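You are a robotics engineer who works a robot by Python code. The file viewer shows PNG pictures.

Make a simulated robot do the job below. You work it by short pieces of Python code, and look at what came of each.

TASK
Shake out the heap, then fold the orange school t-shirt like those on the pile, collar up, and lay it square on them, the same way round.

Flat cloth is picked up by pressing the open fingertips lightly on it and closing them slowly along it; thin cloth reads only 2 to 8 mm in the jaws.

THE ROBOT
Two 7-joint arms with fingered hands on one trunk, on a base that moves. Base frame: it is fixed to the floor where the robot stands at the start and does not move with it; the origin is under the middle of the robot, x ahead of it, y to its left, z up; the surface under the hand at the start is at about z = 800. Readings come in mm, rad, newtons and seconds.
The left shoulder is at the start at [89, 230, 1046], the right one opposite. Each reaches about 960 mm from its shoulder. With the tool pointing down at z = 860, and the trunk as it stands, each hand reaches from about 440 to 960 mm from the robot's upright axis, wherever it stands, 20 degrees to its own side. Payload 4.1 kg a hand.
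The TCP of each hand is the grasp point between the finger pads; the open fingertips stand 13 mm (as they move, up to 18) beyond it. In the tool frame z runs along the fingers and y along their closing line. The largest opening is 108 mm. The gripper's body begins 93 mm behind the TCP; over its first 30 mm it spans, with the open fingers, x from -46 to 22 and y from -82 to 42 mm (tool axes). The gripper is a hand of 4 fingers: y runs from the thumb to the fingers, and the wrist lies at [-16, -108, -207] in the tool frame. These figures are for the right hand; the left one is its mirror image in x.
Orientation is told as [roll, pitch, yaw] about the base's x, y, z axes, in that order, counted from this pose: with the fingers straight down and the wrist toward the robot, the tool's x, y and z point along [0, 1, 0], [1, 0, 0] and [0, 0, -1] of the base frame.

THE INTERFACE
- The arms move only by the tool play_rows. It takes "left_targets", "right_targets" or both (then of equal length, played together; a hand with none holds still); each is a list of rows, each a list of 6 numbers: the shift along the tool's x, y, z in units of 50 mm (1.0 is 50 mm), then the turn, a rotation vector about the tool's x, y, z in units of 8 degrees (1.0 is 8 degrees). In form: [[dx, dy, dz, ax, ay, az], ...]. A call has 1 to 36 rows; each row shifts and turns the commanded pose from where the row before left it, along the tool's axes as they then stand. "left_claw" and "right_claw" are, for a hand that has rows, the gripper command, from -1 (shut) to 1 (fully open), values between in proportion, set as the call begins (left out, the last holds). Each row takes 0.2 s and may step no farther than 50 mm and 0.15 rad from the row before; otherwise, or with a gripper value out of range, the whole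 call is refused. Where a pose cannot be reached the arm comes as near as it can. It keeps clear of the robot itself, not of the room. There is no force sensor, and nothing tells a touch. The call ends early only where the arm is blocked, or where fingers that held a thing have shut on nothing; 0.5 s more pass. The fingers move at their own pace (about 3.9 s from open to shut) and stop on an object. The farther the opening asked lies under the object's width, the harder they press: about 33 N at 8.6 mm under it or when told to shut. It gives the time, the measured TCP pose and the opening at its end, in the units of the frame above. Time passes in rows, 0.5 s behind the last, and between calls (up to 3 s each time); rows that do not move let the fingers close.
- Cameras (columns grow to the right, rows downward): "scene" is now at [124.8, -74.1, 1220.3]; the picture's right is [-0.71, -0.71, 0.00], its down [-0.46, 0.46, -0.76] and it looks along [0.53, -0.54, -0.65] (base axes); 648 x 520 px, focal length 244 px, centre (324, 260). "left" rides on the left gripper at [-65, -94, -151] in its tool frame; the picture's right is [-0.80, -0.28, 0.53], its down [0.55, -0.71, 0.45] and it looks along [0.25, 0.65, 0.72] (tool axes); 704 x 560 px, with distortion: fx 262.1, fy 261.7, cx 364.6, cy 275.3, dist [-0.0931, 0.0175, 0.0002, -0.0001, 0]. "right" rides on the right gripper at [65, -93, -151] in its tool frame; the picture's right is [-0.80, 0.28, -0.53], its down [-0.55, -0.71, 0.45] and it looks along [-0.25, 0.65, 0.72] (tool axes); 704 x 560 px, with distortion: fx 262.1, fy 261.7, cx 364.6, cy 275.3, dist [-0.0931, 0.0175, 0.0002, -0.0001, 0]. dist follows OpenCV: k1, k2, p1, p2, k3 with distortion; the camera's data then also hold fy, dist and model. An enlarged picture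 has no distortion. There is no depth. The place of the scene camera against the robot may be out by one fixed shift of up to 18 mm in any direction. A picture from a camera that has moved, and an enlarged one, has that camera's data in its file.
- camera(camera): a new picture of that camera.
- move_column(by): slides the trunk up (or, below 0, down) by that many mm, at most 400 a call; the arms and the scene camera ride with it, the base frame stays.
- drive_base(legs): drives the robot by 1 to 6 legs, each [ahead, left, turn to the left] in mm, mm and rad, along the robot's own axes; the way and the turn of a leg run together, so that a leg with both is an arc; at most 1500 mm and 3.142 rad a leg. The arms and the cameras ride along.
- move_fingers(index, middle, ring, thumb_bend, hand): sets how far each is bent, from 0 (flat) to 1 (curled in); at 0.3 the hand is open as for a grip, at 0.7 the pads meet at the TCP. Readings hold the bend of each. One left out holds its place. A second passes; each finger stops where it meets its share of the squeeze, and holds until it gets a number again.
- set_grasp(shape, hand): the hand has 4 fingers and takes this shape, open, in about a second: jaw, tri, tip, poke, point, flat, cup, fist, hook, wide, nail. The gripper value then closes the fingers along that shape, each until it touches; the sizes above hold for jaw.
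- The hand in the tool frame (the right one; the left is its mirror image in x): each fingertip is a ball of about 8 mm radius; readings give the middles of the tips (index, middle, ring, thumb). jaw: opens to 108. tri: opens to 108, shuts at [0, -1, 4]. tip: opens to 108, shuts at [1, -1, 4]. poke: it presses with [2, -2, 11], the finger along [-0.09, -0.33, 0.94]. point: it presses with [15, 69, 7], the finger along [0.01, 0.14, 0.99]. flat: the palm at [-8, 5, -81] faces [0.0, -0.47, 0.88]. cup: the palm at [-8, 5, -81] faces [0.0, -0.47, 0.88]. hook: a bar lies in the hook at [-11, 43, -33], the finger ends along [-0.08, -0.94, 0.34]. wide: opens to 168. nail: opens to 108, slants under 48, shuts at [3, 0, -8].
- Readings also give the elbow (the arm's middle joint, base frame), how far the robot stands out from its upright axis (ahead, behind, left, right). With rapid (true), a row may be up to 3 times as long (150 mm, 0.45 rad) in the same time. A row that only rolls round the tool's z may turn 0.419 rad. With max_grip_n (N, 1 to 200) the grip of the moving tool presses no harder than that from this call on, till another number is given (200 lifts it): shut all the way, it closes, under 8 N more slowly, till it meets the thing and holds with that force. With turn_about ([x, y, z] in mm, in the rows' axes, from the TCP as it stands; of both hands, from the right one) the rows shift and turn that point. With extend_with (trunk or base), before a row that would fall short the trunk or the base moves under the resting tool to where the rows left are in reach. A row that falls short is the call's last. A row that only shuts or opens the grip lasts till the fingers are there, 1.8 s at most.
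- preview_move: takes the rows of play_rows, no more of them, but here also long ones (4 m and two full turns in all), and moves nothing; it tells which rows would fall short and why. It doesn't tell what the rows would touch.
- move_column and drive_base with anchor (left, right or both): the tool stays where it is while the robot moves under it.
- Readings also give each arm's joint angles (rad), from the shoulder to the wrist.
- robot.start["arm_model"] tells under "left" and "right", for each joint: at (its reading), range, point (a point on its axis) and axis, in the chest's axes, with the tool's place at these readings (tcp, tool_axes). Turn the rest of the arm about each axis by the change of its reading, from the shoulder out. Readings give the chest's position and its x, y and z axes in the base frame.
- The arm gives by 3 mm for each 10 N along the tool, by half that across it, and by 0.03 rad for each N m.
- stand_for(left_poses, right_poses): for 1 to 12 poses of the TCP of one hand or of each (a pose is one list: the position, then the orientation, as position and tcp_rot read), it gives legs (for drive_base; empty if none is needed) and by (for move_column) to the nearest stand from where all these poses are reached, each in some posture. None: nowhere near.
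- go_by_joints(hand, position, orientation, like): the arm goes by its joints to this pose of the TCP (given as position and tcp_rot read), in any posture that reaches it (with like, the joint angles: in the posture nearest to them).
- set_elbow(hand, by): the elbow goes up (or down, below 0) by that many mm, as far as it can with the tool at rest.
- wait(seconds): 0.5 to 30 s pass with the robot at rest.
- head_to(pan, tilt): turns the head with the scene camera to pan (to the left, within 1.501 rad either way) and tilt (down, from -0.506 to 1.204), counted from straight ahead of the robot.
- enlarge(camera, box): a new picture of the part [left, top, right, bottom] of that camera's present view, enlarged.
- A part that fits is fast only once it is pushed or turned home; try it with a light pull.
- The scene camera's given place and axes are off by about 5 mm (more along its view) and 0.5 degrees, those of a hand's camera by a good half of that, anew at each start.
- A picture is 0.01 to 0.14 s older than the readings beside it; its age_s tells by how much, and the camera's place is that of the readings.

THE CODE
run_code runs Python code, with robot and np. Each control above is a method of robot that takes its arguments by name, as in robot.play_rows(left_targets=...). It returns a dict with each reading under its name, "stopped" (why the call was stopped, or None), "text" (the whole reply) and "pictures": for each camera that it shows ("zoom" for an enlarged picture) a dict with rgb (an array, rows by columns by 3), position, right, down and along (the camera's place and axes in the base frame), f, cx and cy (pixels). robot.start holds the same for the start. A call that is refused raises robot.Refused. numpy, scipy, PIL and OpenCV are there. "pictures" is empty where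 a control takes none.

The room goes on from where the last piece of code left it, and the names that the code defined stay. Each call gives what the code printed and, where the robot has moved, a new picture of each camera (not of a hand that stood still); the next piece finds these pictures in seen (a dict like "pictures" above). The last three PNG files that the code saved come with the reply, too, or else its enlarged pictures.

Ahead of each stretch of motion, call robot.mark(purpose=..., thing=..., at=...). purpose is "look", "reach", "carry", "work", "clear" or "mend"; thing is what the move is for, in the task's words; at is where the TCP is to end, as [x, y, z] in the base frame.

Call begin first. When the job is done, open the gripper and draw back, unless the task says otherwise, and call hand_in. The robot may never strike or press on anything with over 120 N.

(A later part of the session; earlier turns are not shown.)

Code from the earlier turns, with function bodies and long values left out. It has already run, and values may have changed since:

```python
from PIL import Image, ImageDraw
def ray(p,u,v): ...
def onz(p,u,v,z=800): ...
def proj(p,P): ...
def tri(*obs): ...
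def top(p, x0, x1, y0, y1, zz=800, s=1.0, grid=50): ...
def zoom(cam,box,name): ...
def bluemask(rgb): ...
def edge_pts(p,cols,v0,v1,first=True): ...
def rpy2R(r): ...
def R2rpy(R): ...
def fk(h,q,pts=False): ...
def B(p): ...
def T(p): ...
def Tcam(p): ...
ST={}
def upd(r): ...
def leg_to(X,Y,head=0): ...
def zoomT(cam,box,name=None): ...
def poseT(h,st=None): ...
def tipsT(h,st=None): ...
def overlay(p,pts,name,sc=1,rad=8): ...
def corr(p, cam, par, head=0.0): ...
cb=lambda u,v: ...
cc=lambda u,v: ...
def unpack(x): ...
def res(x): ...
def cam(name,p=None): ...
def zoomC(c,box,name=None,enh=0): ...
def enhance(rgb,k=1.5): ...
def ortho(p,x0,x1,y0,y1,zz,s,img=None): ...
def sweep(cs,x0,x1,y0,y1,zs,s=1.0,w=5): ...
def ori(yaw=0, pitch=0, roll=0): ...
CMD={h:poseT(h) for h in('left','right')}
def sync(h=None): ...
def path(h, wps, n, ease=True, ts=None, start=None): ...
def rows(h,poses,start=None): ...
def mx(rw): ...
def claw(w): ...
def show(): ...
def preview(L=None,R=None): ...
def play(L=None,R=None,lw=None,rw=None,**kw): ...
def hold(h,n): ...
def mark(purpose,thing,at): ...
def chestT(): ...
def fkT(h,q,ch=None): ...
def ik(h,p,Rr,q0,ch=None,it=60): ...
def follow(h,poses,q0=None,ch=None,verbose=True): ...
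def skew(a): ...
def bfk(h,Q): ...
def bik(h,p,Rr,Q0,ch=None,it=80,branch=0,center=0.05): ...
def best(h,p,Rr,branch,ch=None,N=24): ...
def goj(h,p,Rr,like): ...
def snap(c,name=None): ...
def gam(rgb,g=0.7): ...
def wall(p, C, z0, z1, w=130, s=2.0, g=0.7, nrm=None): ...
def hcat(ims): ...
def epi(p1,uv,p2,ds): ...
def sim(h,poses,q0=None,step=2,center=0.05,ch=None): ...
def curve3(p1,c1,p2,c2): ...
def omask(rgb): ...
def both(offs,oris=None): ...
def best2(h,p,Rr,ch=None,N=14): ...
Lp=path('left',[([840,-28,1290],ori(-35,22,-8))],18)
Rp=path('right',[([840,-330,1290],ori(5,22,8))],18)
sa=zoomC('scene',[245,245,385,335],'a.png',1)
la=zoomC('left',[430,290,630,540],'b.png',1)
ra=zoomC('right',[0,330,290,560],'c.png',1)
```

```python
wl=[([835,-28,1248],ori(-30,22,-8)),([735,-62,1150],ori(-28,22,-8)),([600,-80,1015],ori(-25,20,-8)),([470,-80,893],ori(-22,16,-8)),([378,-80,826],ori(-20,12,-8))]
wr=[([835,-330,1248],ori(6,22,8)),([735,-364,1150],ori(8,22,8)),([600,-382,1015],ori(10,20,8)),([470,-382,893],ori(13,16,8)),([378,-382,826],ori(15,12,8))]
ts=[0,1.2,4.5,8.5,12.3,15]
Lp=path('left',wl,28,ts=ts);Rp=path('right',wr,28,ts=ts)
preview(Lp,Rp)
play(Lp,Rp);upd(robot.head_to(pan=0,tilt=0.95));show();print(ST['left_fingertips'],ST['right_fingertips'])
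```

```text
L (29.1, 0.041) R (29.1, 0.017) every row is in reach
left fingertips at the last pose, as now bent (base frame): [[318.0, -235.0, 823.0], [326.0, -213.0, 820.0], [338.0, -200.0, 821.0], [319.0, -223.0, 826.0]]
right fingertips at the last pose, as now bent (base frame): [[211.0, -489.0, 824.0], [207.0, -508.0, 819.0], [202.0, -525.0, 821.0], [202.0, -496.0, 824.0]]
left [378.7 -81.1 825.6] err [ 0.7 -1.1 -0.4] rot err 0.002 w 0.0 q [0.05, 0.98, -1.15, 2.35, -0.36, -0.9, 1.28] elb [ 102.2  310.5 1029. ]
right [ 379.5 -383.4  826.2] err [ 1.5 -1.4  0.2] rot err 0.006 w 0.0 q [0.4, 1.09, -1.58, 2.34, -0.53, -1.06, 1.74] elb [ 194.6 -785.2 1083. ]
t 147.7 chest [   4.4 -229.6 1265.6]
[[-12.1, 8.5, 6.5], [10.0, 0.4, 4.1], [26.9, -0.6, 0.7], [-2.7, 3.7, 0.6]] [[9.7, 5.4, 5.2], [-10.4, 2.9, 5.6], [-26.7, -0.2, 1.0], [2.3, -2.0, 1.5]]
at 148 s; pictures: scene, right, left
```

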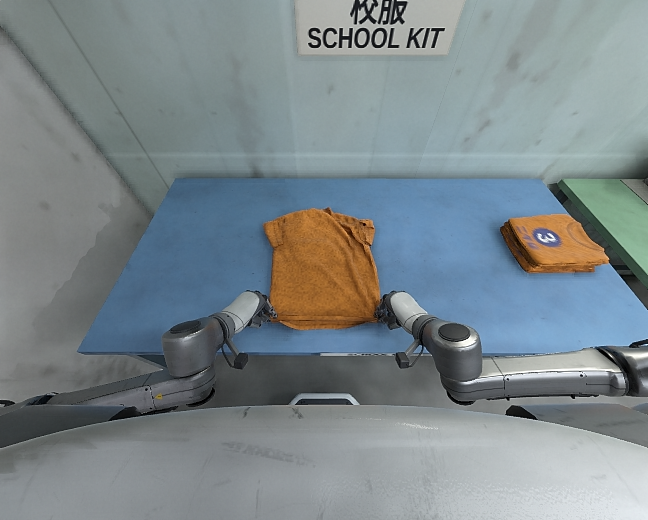

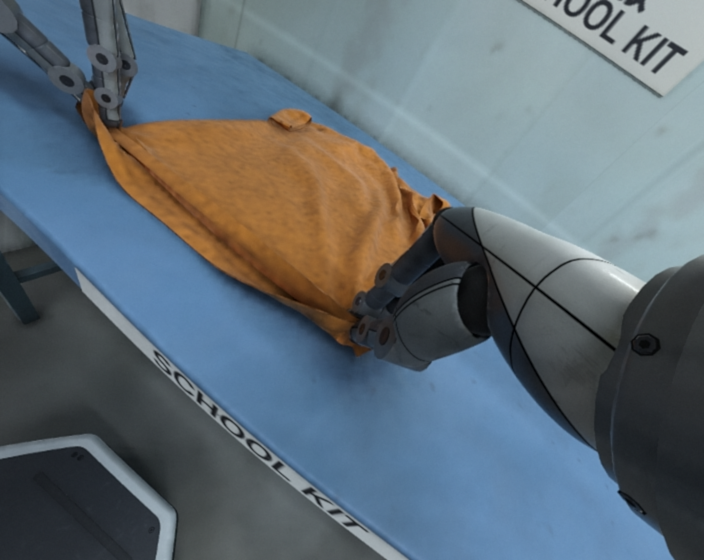

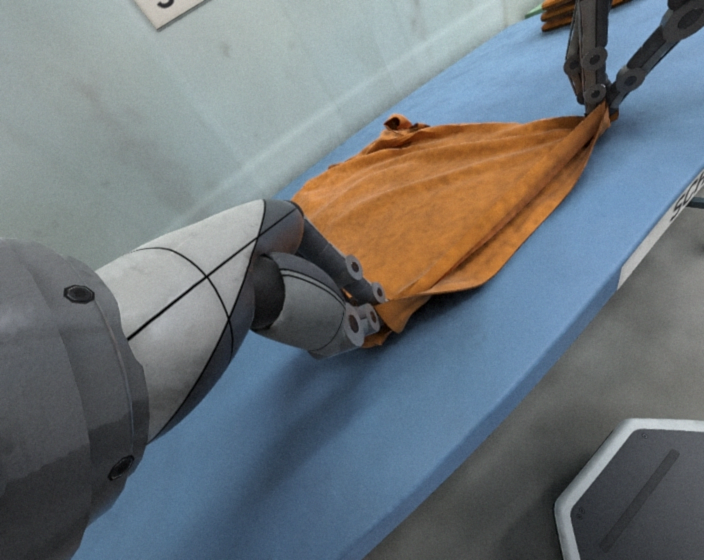

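```python
sa=zoomC('scene',[240,195,410,340],'a.png',1)
top(sa,330,900,-500,50,zz=803,s=1.5).save('b.png')
sb=zoomC('scene',[255,195,385,265],'c.png',1)
```

```text
at 148 s; pictures: a.png, b.png, c.png
```

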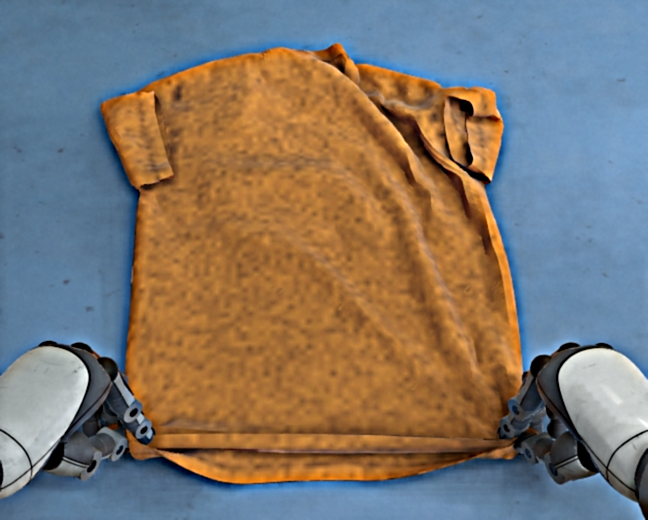

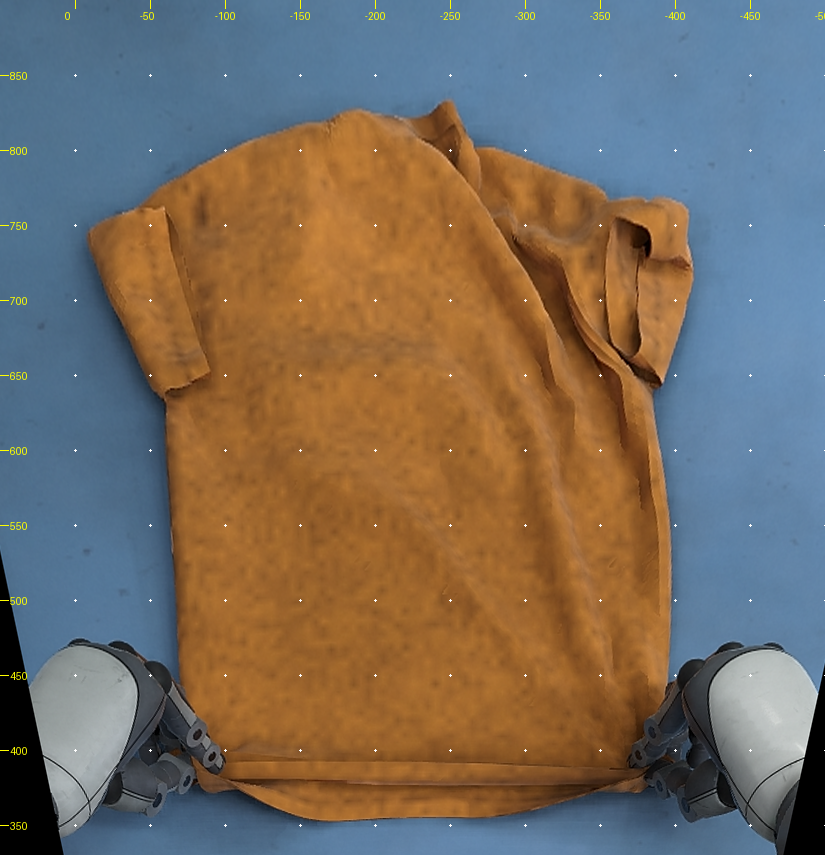

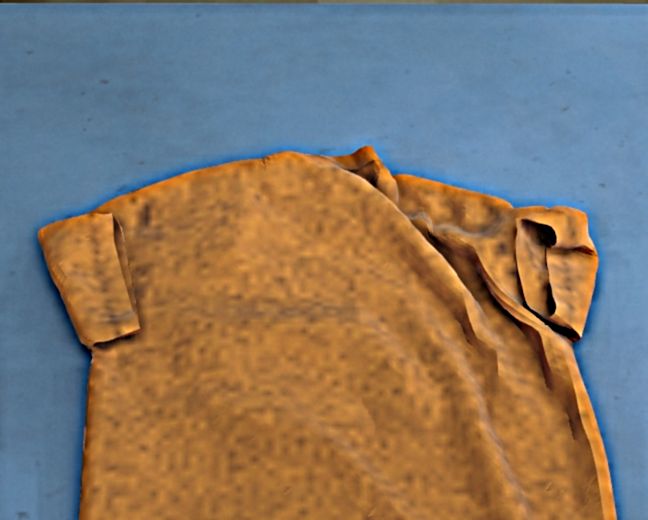

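```python
l=snap('left');r_=snap('right');s0=snap('scene')
zl=zoomC('left',[400,90,660,330]);zr_=zoomC('right',[70,80,370,330])
Hm,Sc=sweep([zl,zr_,sa],380,840,-420,-20,np.arange(790,850,1.0),s=0.7,w=9)
print('     ',np.arange(-60,-421,-30))
for x in range(820,380,-40): print(x,' '.join('%4d'%Hm[int((840-x)*.7),min(int((-20-y)*.7),Hm.shape[1]-1)] if Sc[int((840-x)*.7),min(int((-20-y)*.7),Hm.shape[1]-1)]>0.15 else '   .' for y in range(-60,-421,-30)))
a=zoomC('right',[50,240,150,320],'a.png');b=zoomC('left',[580,230,680,310],'b.png');c_=zoomC('scene',[290,330,350,375],'c.png')
```

```text
[ -60  -90 -120 -150 -180 -210 -240 -270 -300 -330 -360 -390 -420]
820    .    .    .    .    .    .    .    .    .    .    .    .    .
780    .  816    .    .    .    .    .    .    .    .    .    .    .
740    .    .    .    .    .    .    .    .    .    .    .    .    .
700  807    .    .    .    .    .    .    .    .    .    .    .  798
660    .    .    .    .    .    .    .    .    .    .    .  825    .
620  809    .    .    .    .    .    .  813    .    .    .    .    .
580  810    .    .    .    .    .    .  817  808  844  813    .    .
540  810    .    .    .    .    .    .  812  792  822  813    .    .
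500    .    .    .    .    .  812  818  815  812    .    .  816    .
460    .    .    .  825  805  805  812  813  813  814  794    .    .
420    .    .    .  811  811  812  812  808  812  813  817  806    .
at 148 s; pictures: a.png, b.png, c.png
```

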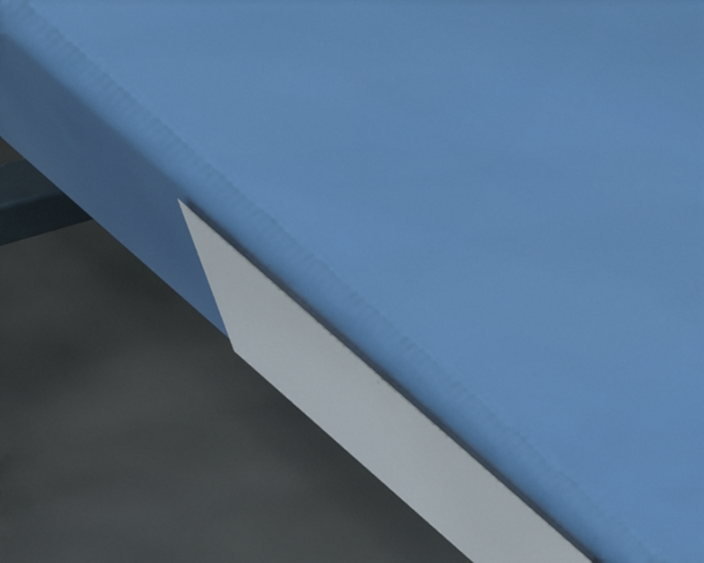

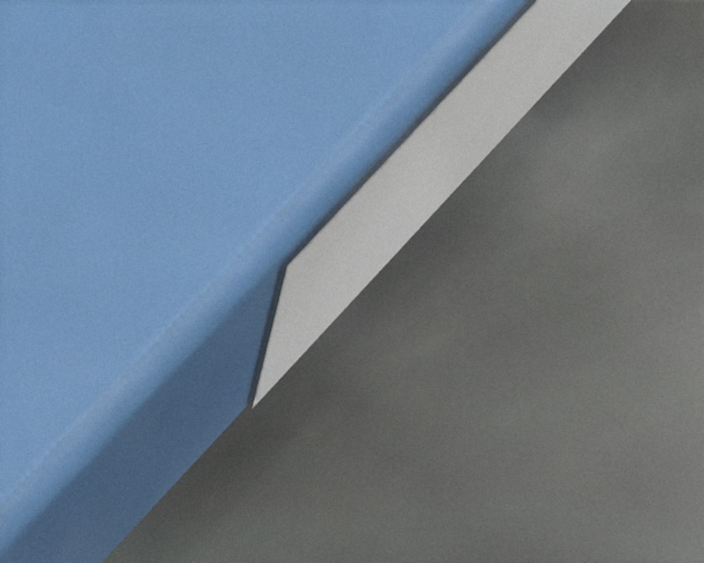

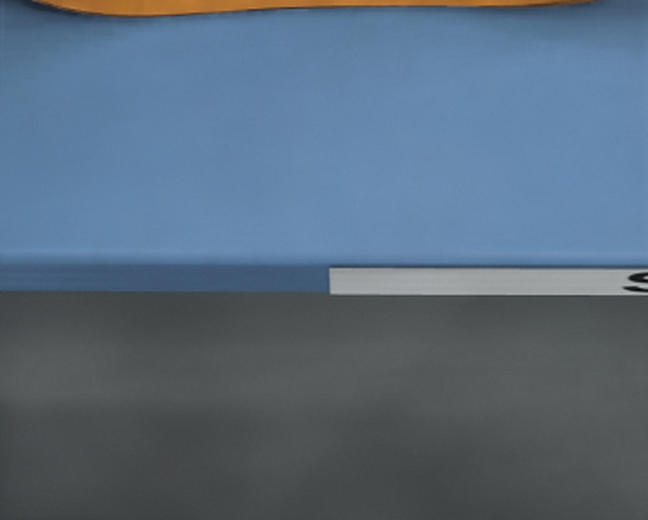

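```python
t_,e=tri((a,178,198),(b,287,266),(c_,329.5,268));print(t_,e)
print(tri((a,234,351),(b,254,407),(c_,329.5,295)))
# the top of the rounded edge
for zz in(796,800,804,808): print(zz,onz(b,210,305,zz),onz(a,300,250,zz))
```

```text
[ 293.2 -222.8  799.6] [2.6, 2.0, 2.4]
(array([ 293.1, -222.7,  775.7]), [2.7, 2.0, 2.6])
796 [ 295.6 -219.7  796. ] [ 299.7 -231.6  796. ]
800 [ 294.4 -216.3  800. ] [ 298.5 -235.   800. ]
804 [ 293.2 -213.   804. ] [ 297.3 -238.4  804. ]
808 [ 292.  -209.6  808. ] [ 296.1 -241.8  808. ]
at 148 s; pictures: none, as the robot has not moved
```

```python
TZ=802.
mark('clear','orange school t-shirt (hem corners)',[365,-420,900])
pl,Rl=CMD['left'];pr_,Rr=CMD['right']
ts=[0,2,7,11,16]
Lp=path('left',[([373,-78,822],Rl),([360,-72,824],Rl),([350,-55,850],Rl),([385,-40,920],ori(-35,5,-5))],16,ts=ts)
Rp=path('right',[([373,-384,822],Rr),([360,-390,824],Rr),([350,-407,850],Rr),([400,-425,920],ori(35,5,5))],16,ts=ts)
preview(Lp,Rp)
play(Lp,Rp,lw=48,rw=48);show()
sa=zoomC('scene',[240,195,410,340],'a.png',1)
top(sa,330,900,-500,50,zz=808,s=1.5).save('b.png')
```

```text
L (21.2, 0.068) R (24.0, 0.087) every row is in reach
left fingertips at the last pose, as now bent (base frame): [[335.0, -199.0, 915.0], [349.0, -180.0, 914.0], [364.0, -170.0, 916.0], [341.0, -189.0, 920.0]]
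right fingertips at the last pose, as now bent (base frame): [[211.0, -535.0, 916.0], [214.0, -555.0, 914.0], [214.0, -573.0, 917.0], [206.0, -545.0, 919.0]]
left [386.3 -40.  919.4] err [ 1.3 -0.  -0.6] rot err 0.004 w 48.6 q [1.15, 1.4, -2.13, 2.51, -0.35, -0.7, 1.76] elb [ 265.   348.6 1284. ]
right [ 401.5 -425.6  920.7] err [ 1.5 -0.6  0.7] rot err 0.005 w 48.6 q [0.95, 1.44, -1.86, 2.51, -0.18, -0.68, 1.55] elb [ 239.2 -819.8 1262. ]
t 152.5 chest [   5.5 -229.6 1266.4]
at 153 s; pictures: scene, right, left, a.png, b.png
```

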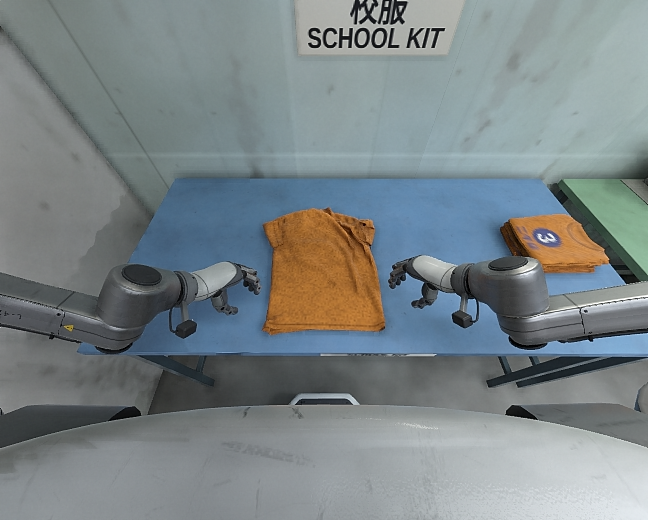

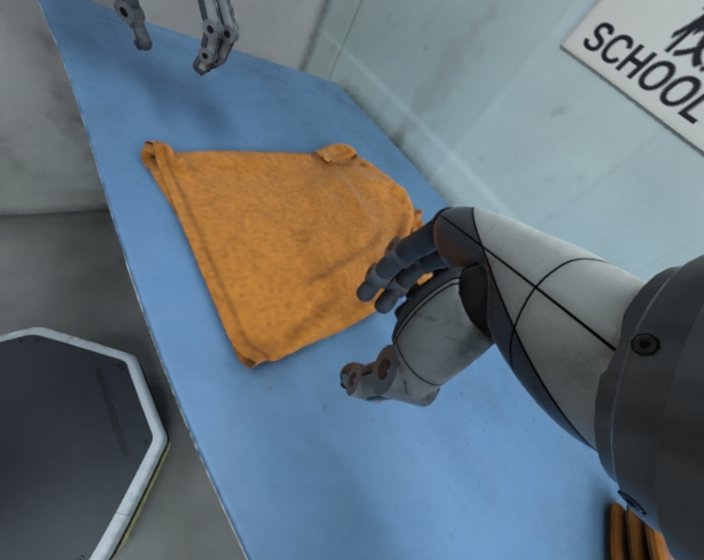

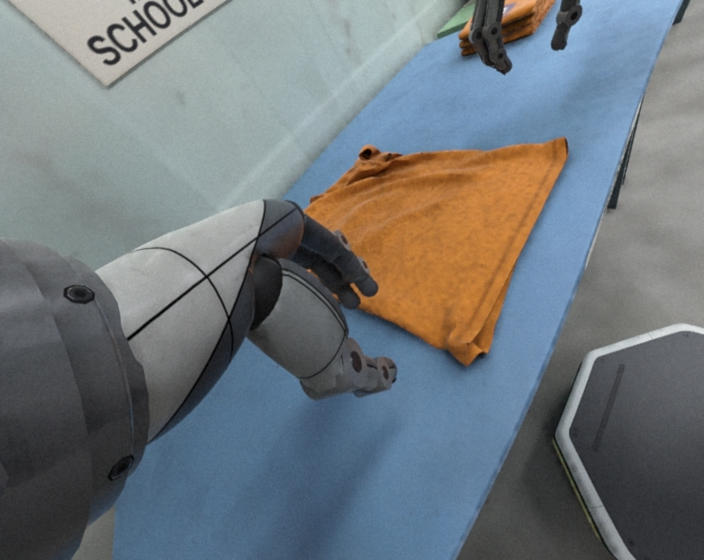

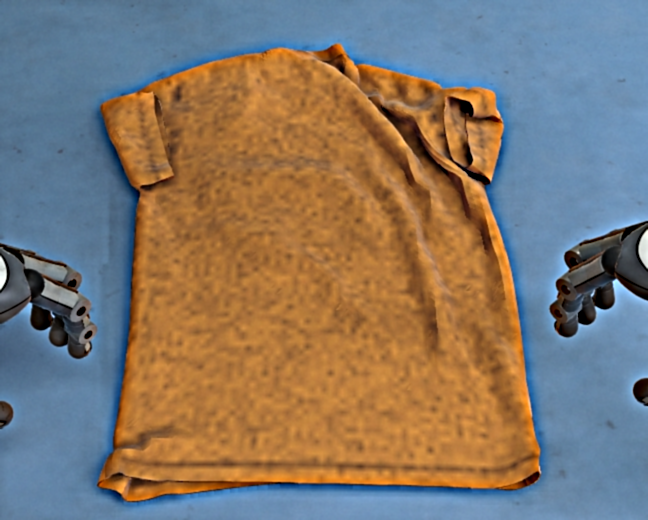

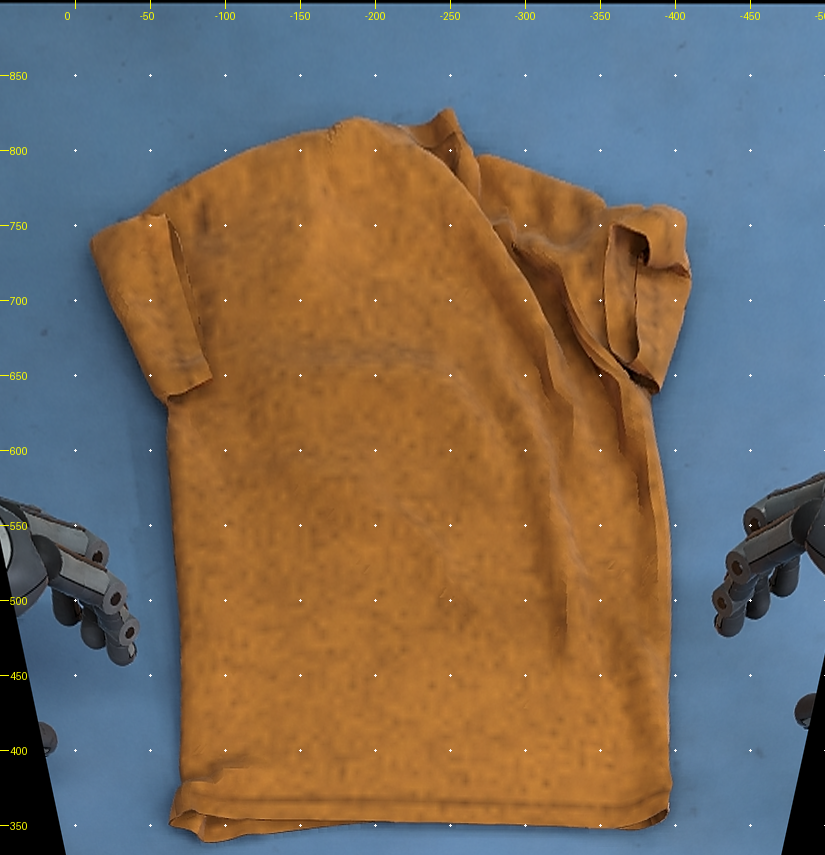

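```python
mark('reach','orange school t-shirt (right sleeve)',[720,-375,830])
upd(robot.drive_base(legs=[[50,0,0]]));sync()
Rp=path('right',[([715,-420,925],ori(80,0,0))],14)
preview(R=Rp)
play(R=Rp);show();print(ST['robot x, y, heading'])
ra=zoomC('right',[130,230,400,500],'a.png',1)
sa=zoomC('scene',[310,205,400,280],'b.png',1)
```

```text
R (22.9, 0.069) every row is in reach
right fingertips at the last pose, as now bent (base frame): [[511.0, -629.0, 921.0], [526.0, -639.0, 921.0], [541.0, -648.0, 925.0], [486.0, -689.0, 922.0]]
left [435.8 -39.6 919.4] err [ 0.   0.4 -0.2] rot err 0.000 w 48.6 q [1.15, 1.4, -2.13, 2.51, -0.36, -0.71, 1.76] elb [ 314.7  348.6 1284. ]
right [ 715.2 -419.3  924.9] err [ 0.2  0.7 -0.1] rot err 0.006 w 48.6 q [1.66, 0.88, -2.4, 1.46, 0.23, 0.54, 1.18] elb [ 476. -644. 1354.]
t 157.4 chest [  57.1 -229.  1266.7]
[-42.5, -232.7, -0.398]
at 157 s; pictures: scene, right, left, a.png, b.png
```

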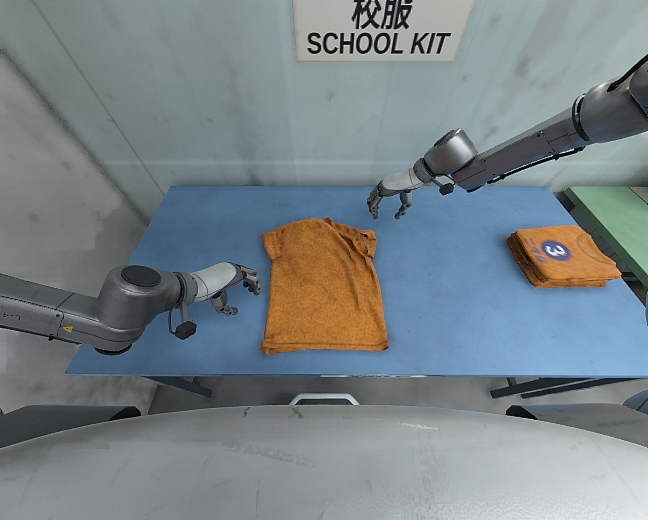

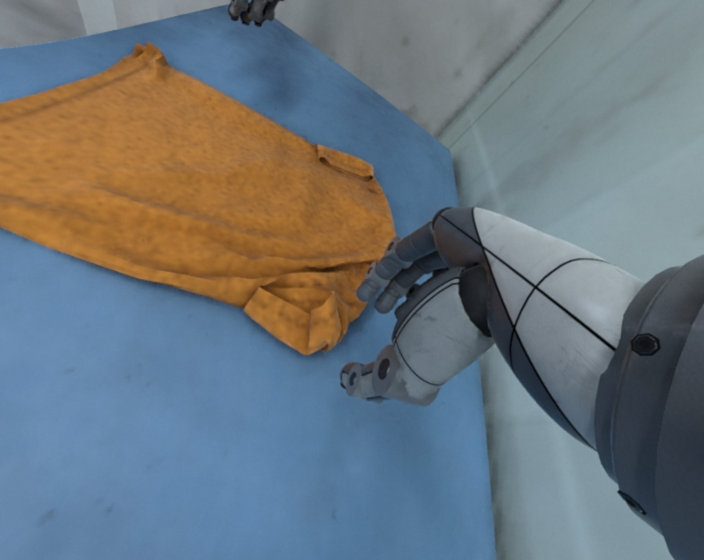

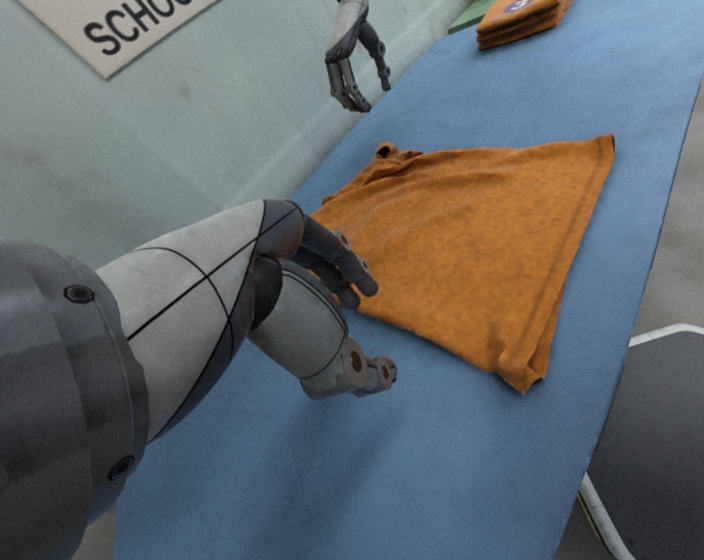

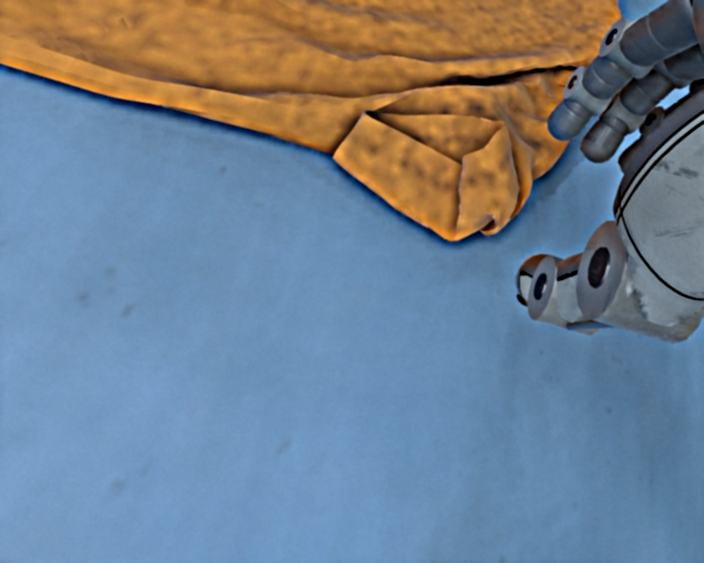

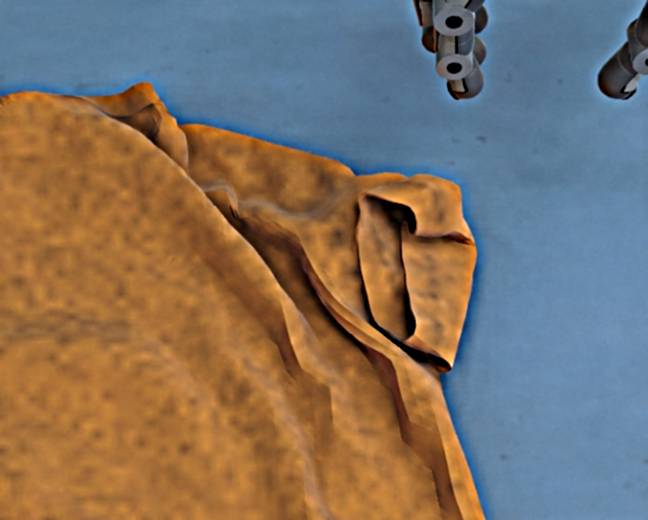

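```python
rb=zoomC('right',[235,255,365,365],'a.png',1)
lb=zoomC('left',[345,120,435,200],'b.png',1)
for nm,u,v in [('topcorner',(362,195),(503,123)),('botcorner',(400,345),(366,113)),('kink',(412,235),(461,163)),('foldfar',(475,243),(452,240)),('foldnear',(450,370),(333,157)),('farfar',(455,182),(490,235))]:
    print(nm,tri((sa,*u),(ra,*v)))
Hm,Sc=sweep([rb,sa],620,800,-430,-300,np.arange(795,850,1.0),s=1.0,w=4)
print('     ',np.arange(-310,-421,-10))
for x in range(780,620,-10): print(x,' '.join('%4d'%Hm[800-x,-300-y] if Sc[800-x,-300-y]>0.3 else '   .' for y in range(-310,-421,-10)))
```

```text
topcorner (array([ 715.1, -349.4,  846. ]), [1.4, 1.4])
botcorner (array([ 645.7, -363.5,  820.3]), [2.0, 2.0])
kink (array([ 702.9, -374.4,  830.2]), [0.9, 0.9])
foldfar (array([ 716.1, -409.8,  808.7]), [1.2, 1.2])
foldnear (array([ 640.5, -388.1,  807.4]), [1.9, 1.9])
farfar (array([ 735.6, -402.4,  825.3]), [4.0, 4.0])
      [-310 -320 -330 -340 -350 -360 -370 -380 -390 -400 -410 -420]
780  814    .    .    .    .  823    .    .    .  814    .    .
770  818  795  795  810  811    .    .    .    .    .    .    .
760    .  815  845  817  811  811  815    .    .    .  801    .
750  838  839  819  820    .  816  818  818  825    .  796    .
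740  802  805  823  801  839  805  795  816  827  828  795  845
730  822    .  802  805    .  822  823  821    .  820  795  829
720  823  841  829  809  811  818  840  822  844  795  812    .
710  840  806  806  809  843  844  845  848  813    .  812    .
700  814  829  834  833  842  841  823  796  833  835  813  844
690  815  828  800  798  799  799  825  796  841  811  812    .
680  814  849  821  799  801  826  827  844    .  812  812    .
670  824  847  818  800  843  826  828  847    .  813    .    .
660  822  843  846  804  819    .  830  849  812  814    .    .
650  818  817  841  803  804  819  832  849  814  815    .    .
640  814  814  841  841  800  799  819    .  818    .  828    .
630    .  814  816  842  843  821  836    .    .    .    .    .
at 157 s; pictures: a.png, b.png
```

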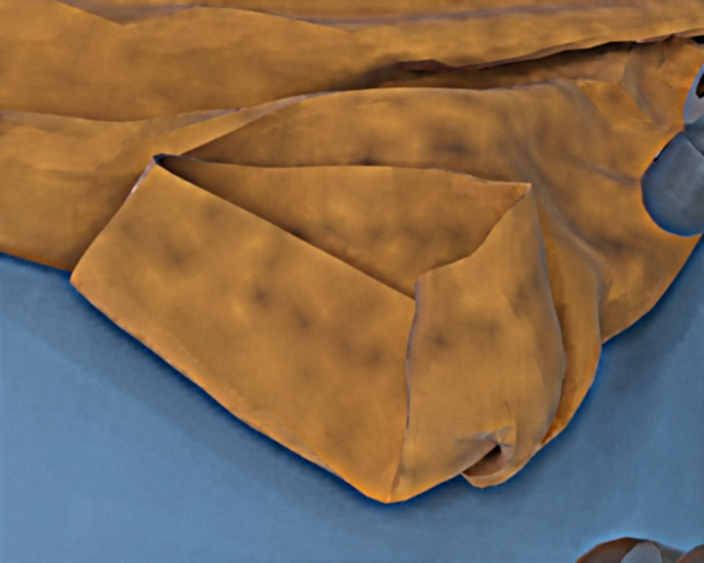

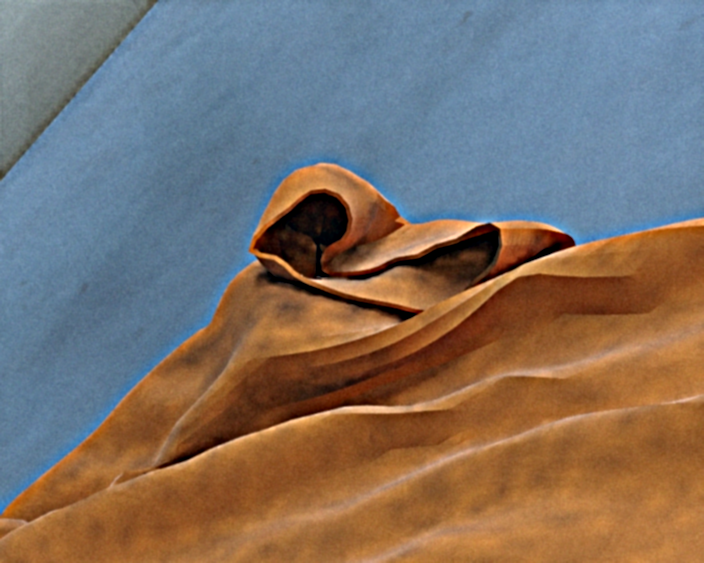

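```python
G4=np.array([720,-368,835.]);RG4=ori(15,0,0)
mark('reach','orange school t-shirt (right cuff)',G4)
Rp=path('right',[(G4+[0,-5,50],RG4),(G4,RG4)],16,ts=[0,10,15])
preview(R=Rp)
play(R=Rp,rw=44);show();print(tipsT('right'))
rb=zoomC('right',[280,250,430,410],'a.png',1)
lb=zoomC('left',[345,110,435,190]);overlay(lb,tipsT('right'),'b.png')
```

```text
R (12.2, 0.126) every row is in reach
right fingertips at the last pose, as now bent (base frame): [[558.0, -611.0, 831.0], [556.0, -629.0, 831.0], [554.0, -646.0, 835.0], [493.0, -613.0, 832.0]]
left [436.  -39.4 919.3] err [ 0.2  0.6 -0.3] rot err 0.000 w 48.6 q [1.15, 1.4, -2.13, 2.51, -0.35, -0.71, 1.76] elb [ 314.7  348.6 1284. ]
right [ 720.6 -367.7  835.5] err [0.6 0.3 0.5] rot err 0.002 w 43.2 q [1.38, 0.81, -2.07, 1.73, 0.33, -0.64, 1.86] elb [ 482.9 -642.3 1256. ]
t 160.9 chest [  57.  -228.6 1266.8]
[[ 746.8 -353.2  831. ]
 [ 752.5 -369.3  831.8]
 [ 757.6 -385.8  835.6]
 [ 692.5 -377.5  832.1]]
at 161 s; pictures: scene, right, a.png, b.png
```

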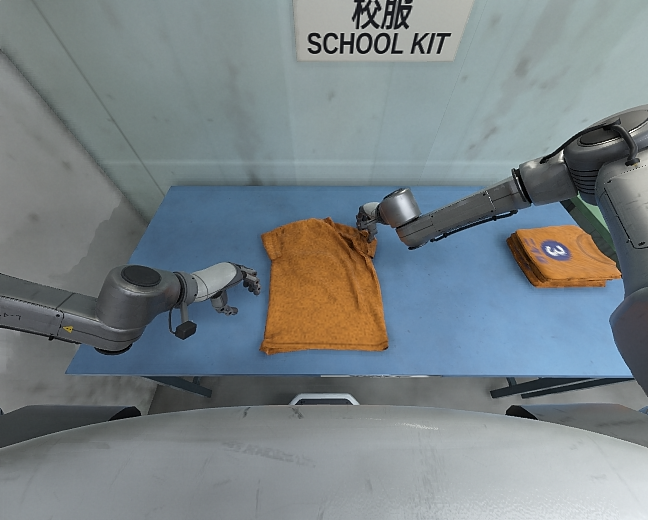

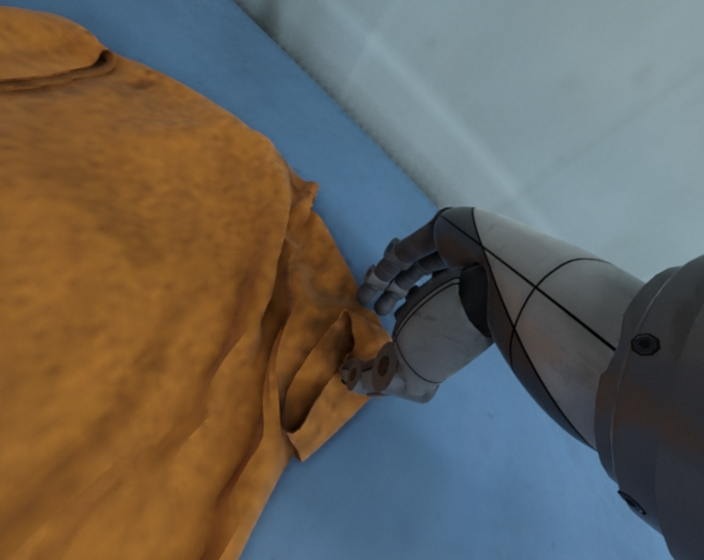

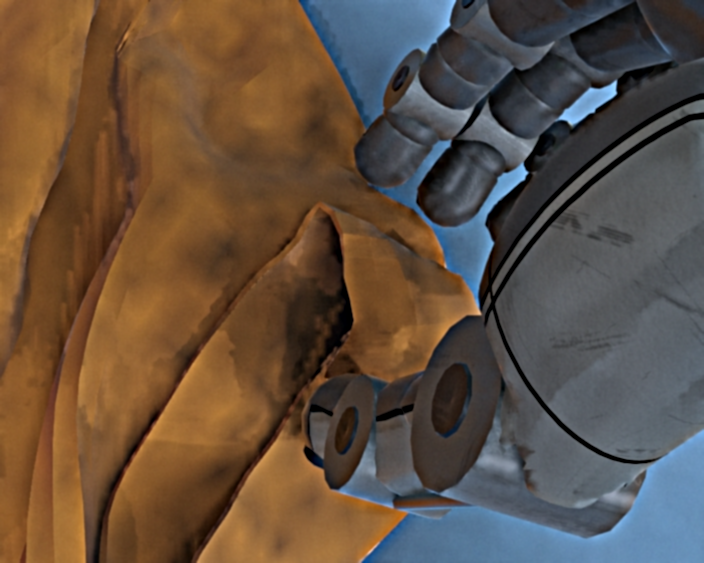

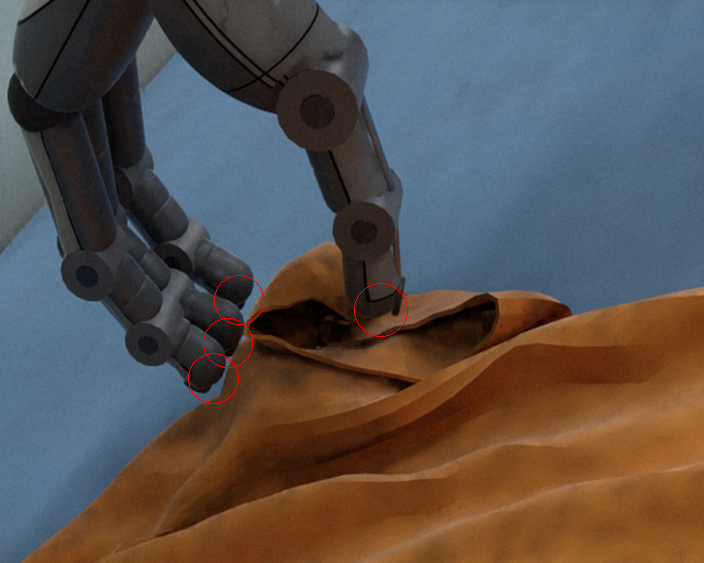

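```python
print(tri((rb,322,205),(lb,247,325)),tri((rb,350,320),(lb,315,303)))
p,Rr=CMD['right']
Rp=path('right',[(p+[0,-2,-4],Rr)],2,ease=False);Rp+=[Rp[-1]]*7
play(R=Rp,rw=0);show();print(ST['right_fingertips'],ST['right_bend'])
rb=zoomC('right',[280,250,430,410],'a.png',1)
lb=zoomC('left',[345,110,435,190],'b.png',1)
```

```text
(array([ 712.2, -346.7,  852.5]), [0.3, 0.3]) (array([ 703.9, -365.8,  844.4]), [0.1, 0.1])
left [436.  -39.4 919.3] err [ 0.2  0.6 -0.3] rot err 0.000 w 48.6 q [1.15, 1.4, -2.13, 2.51, -0.35, -0.71, 1.76] elb [ 314.7  348.6 1284. ]
right [ 720.6 -369.6  831.2] err [0.6 0.4 0.2] rot err 0.002 w 0.0 q [1.37, 0.81, -2.07, 1.72, 0.32, -0.64, 1.86] elb [ 481.9 -642.7 1252. ]
t 163.2 chest [  57.  -228.6 1266.8]
[[9.4, 3.9, 5.4], [-9.4, 2.9, 4.4], [-27.4, 0.8, 0.7], [0.1, -10.4, 5.2]] [0.69, 0.71, 0.71, 0.7]
at 163 s; pictures: scene, right, a.png, b.png
```

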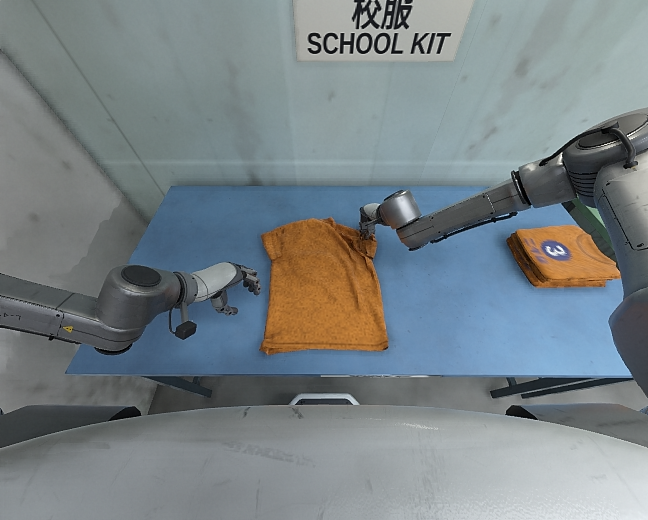

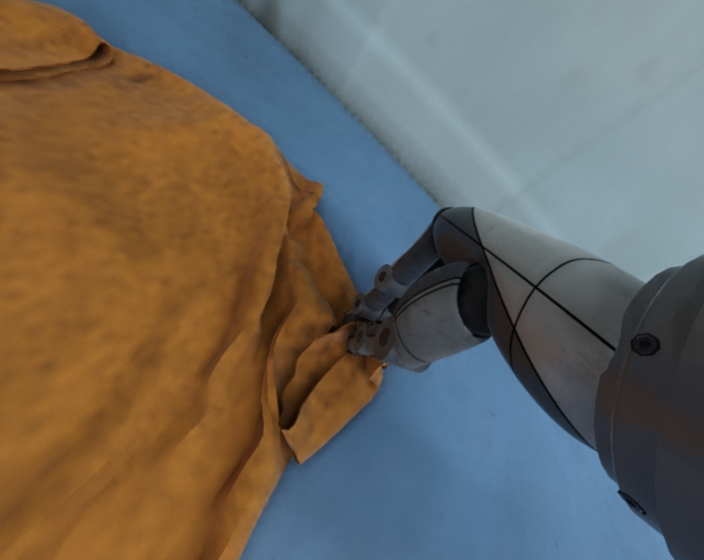

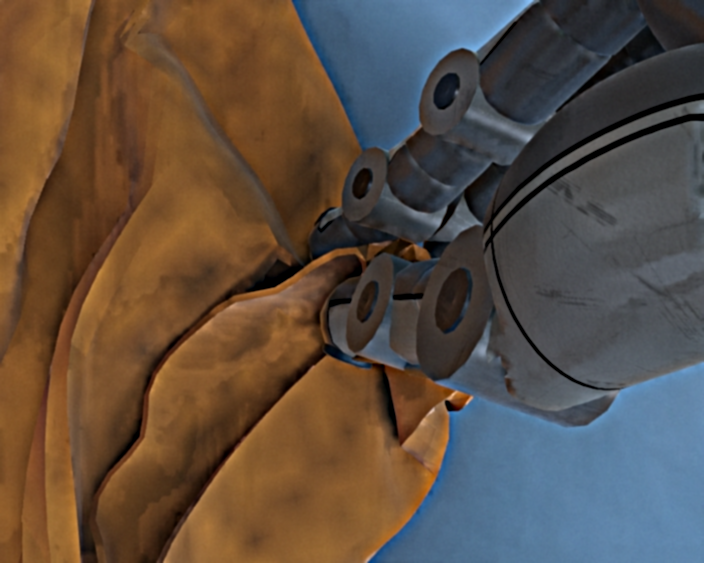

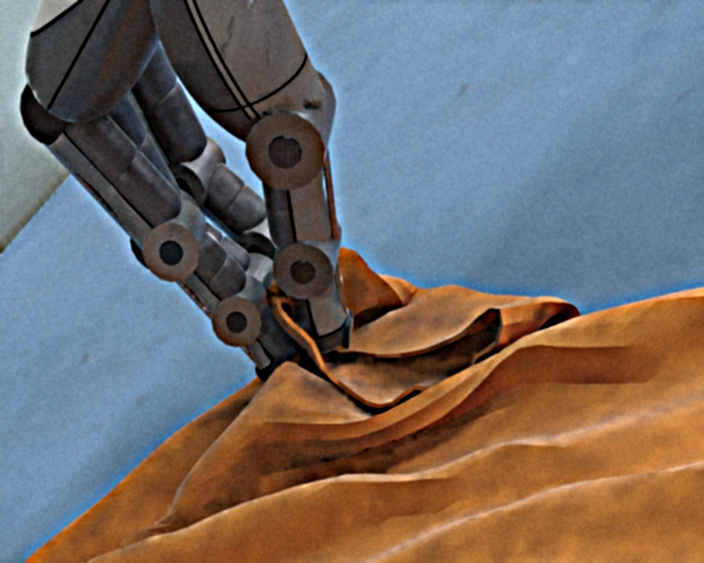

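```python
mark('work','orange school t-shirt: smooth the right shoulder by the sleeve',[720,-475,842])
Rp=path('right',[([720,-395,865],ori(15,0,-5)),([722,-465,846],ori(15,0,-12))],10,ts=[0,4,10])
play(R=Rp);show();print(ST['right_fingertips'],ST['right_bend'])
sa=zoomC('scene',[245,200,425,365],'a.png',1)
top(sa,330,900,-560,20,zz=808,s=1.5).save('b.png')
```

```text
left [436.  -39.6 919.3] err [ 0.2  0.4 -0.3] rot err 0.000 w 48.6 q [1.15, 1.4, -2.13, 2.51, -0.35, -0.71, 1.76] elb [ 314.7  348.6 1284. ]
right [ 722.  -464.3  845.9] err [ 0.   0.7 -0.1] rot err 0.006 w 0.0 q [1.44, 0.92, -2.19, 1.79, 0.3, -0.71, 1.78] elb [ 466.9 -671.6 1287. ]
t 166.0 chest [  57.  -229.  1266.4]
[[10.2, 2.2, 4.7], [-9.2, 1.8, 5.0], [-27.4, 0.8, 0.7], [0.5, -9.4, 3.6]] [0.69, 0.71, 0.71, 0.7]
at 166 s; pictures: scene, right, a.png, b.png
```

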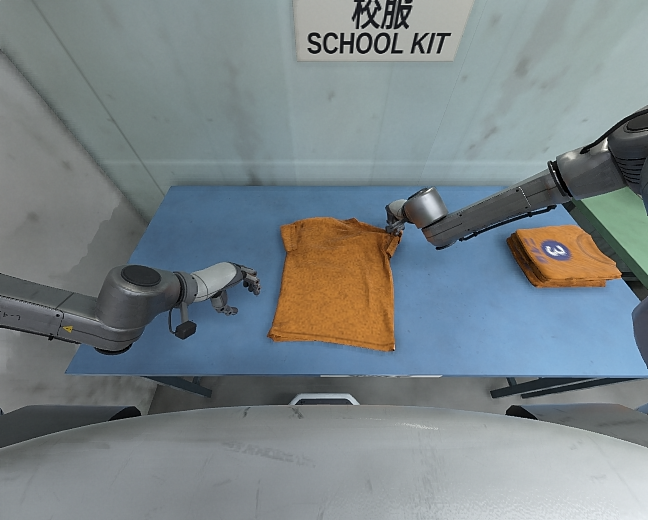

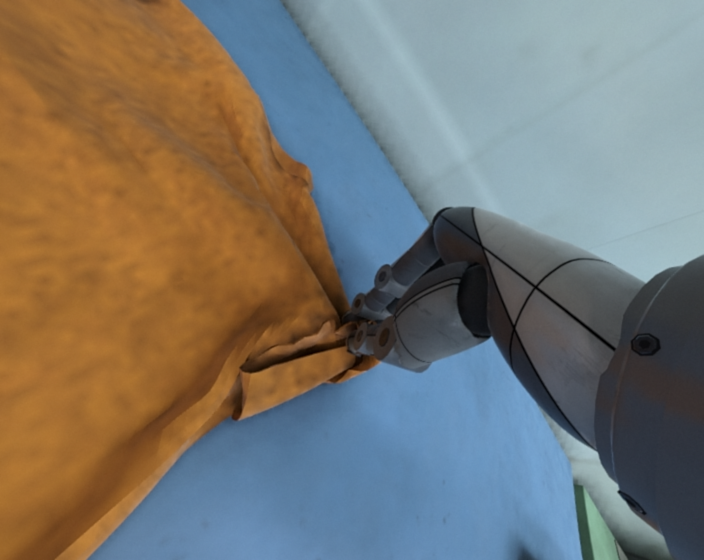

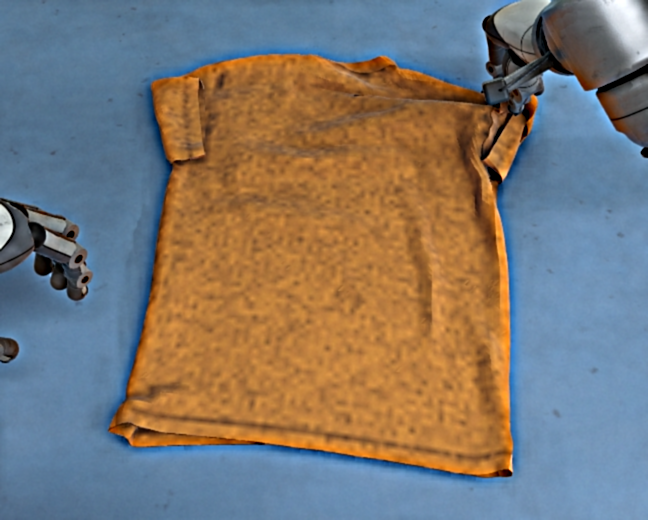

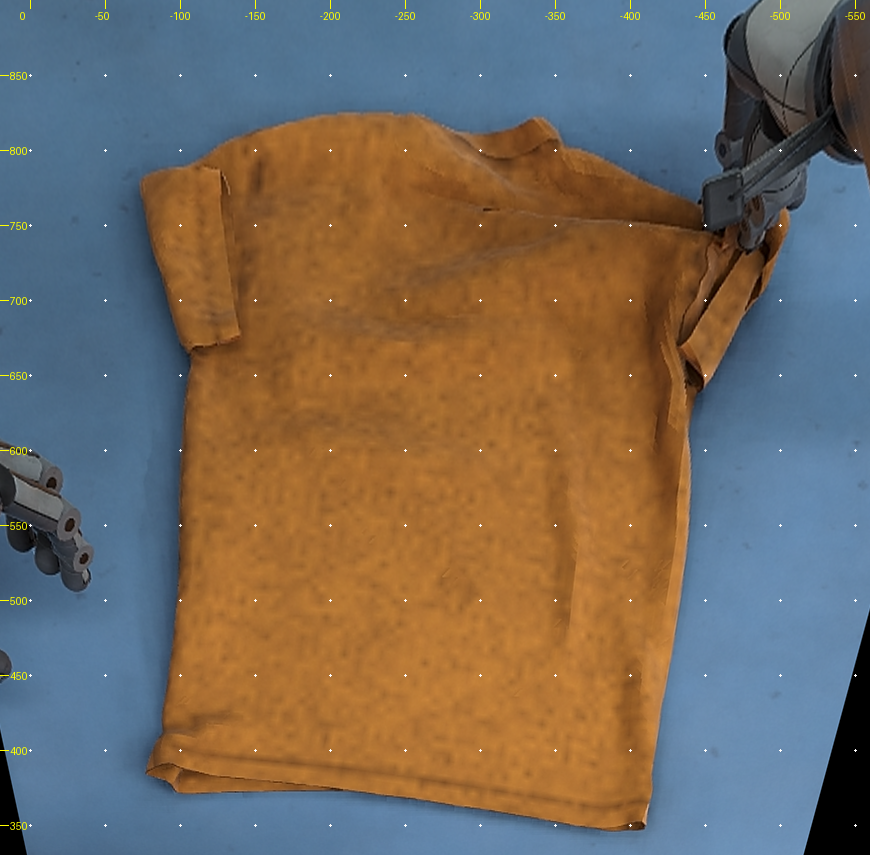

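```python
rb=zoomC('right',[225,260,425,430],'a.png',1)
l=snap('left');uv=proj(l,CMD['right'][0])[0];print(uv)
lb=zoomC('left',[uv[0]-45,uv[1]-35,uv[0]+55,uv[1]+45],'b.png',1)
sb=zoomC('scene',[345,200,425,275],'c.png',1)
```

```text
[402.8 122.6]
at 166 s; pictures: a.png, b.png, c.png
```

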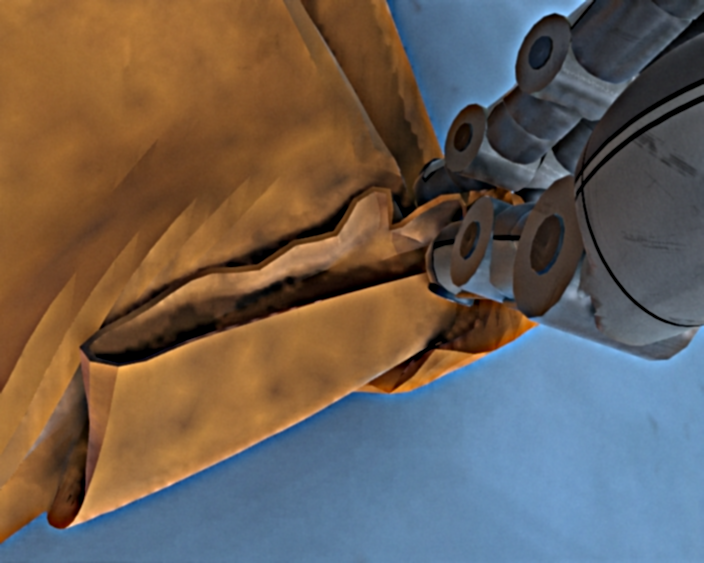

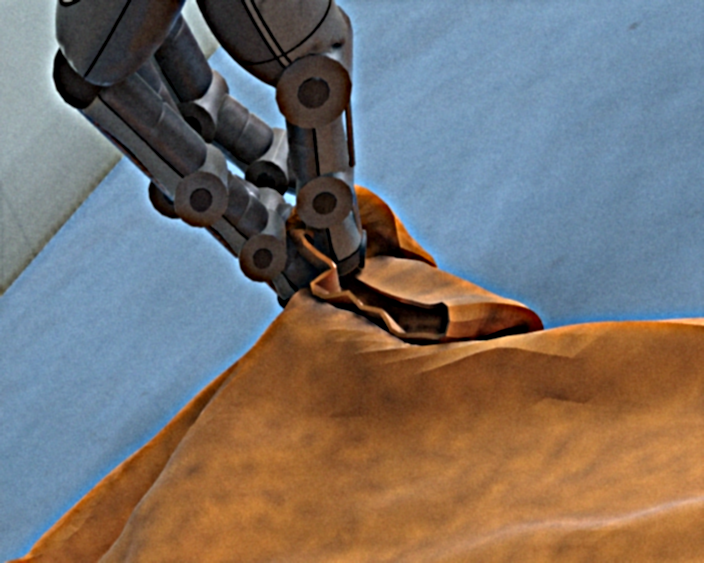

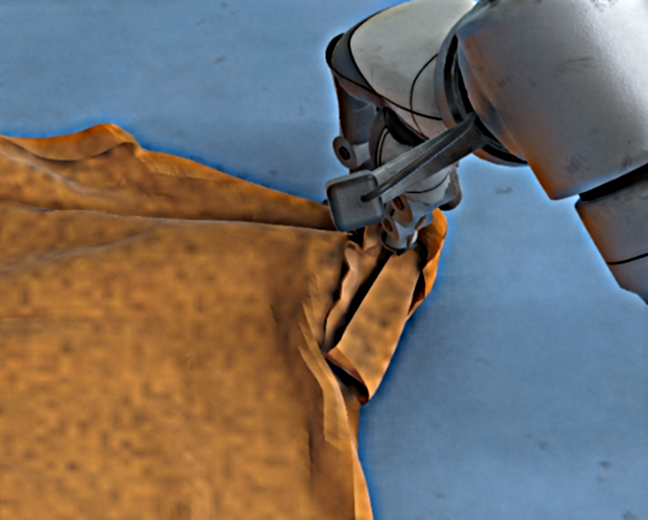

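```python
mark('mend','orange school t-shirt (right cuff): free the fold caught with it',[722,-472,845])
Rp=path('right',[([724,-474,834],ori(15,0,-5))],4);
play(R=Rp)
Rp=path('right',[([724,-474,836],ori(15,0,-5)),([724,-474,846],ori(15,0,-5))],7,ts=[0,3,7])
play(R=Rp,rw=28);show();print(tipsT('right'))
rb=zoomC('right',[225,260,425,430],'a.png',1)
lb=zoomC('left',[uv[0]-45,uv[1]-35,uv[0]+55,uv[1]+45],'b.png',1)
sb=zoomC('scene',[345,200,425,275],'c.png',1)
```

```text
left [436.  -39.6 919.4] err [ 0.2  0.4 -0.2] rot err 0.000 w 48.6 q [1.15, 1.4, -2.13, 2.51, -0.35, -0.71, 1.76] elb [ 314.7  348.6 1284. ]
right [ 724.5 -473.6  845.9] err [ 0.5  0.4 -0.1] rot err 0.005 w 28.5 q [1.4, 0.98, -2.14, 1.75, 0.27, -0.57, 1.78] elb [ 450.4 -694.6 1280. ]
t 169.9 chest [  56.9 -229.  1266.4]
[[ 741.8 -459.7  840.6]
 [ 749.  -478.2  843.1]
 [ 752.8 -495.1  848.3]
 [ 703.7 -480.3  843.1]]
at 170 s; pictures: scene, right, a.png, b.png, c.png
```

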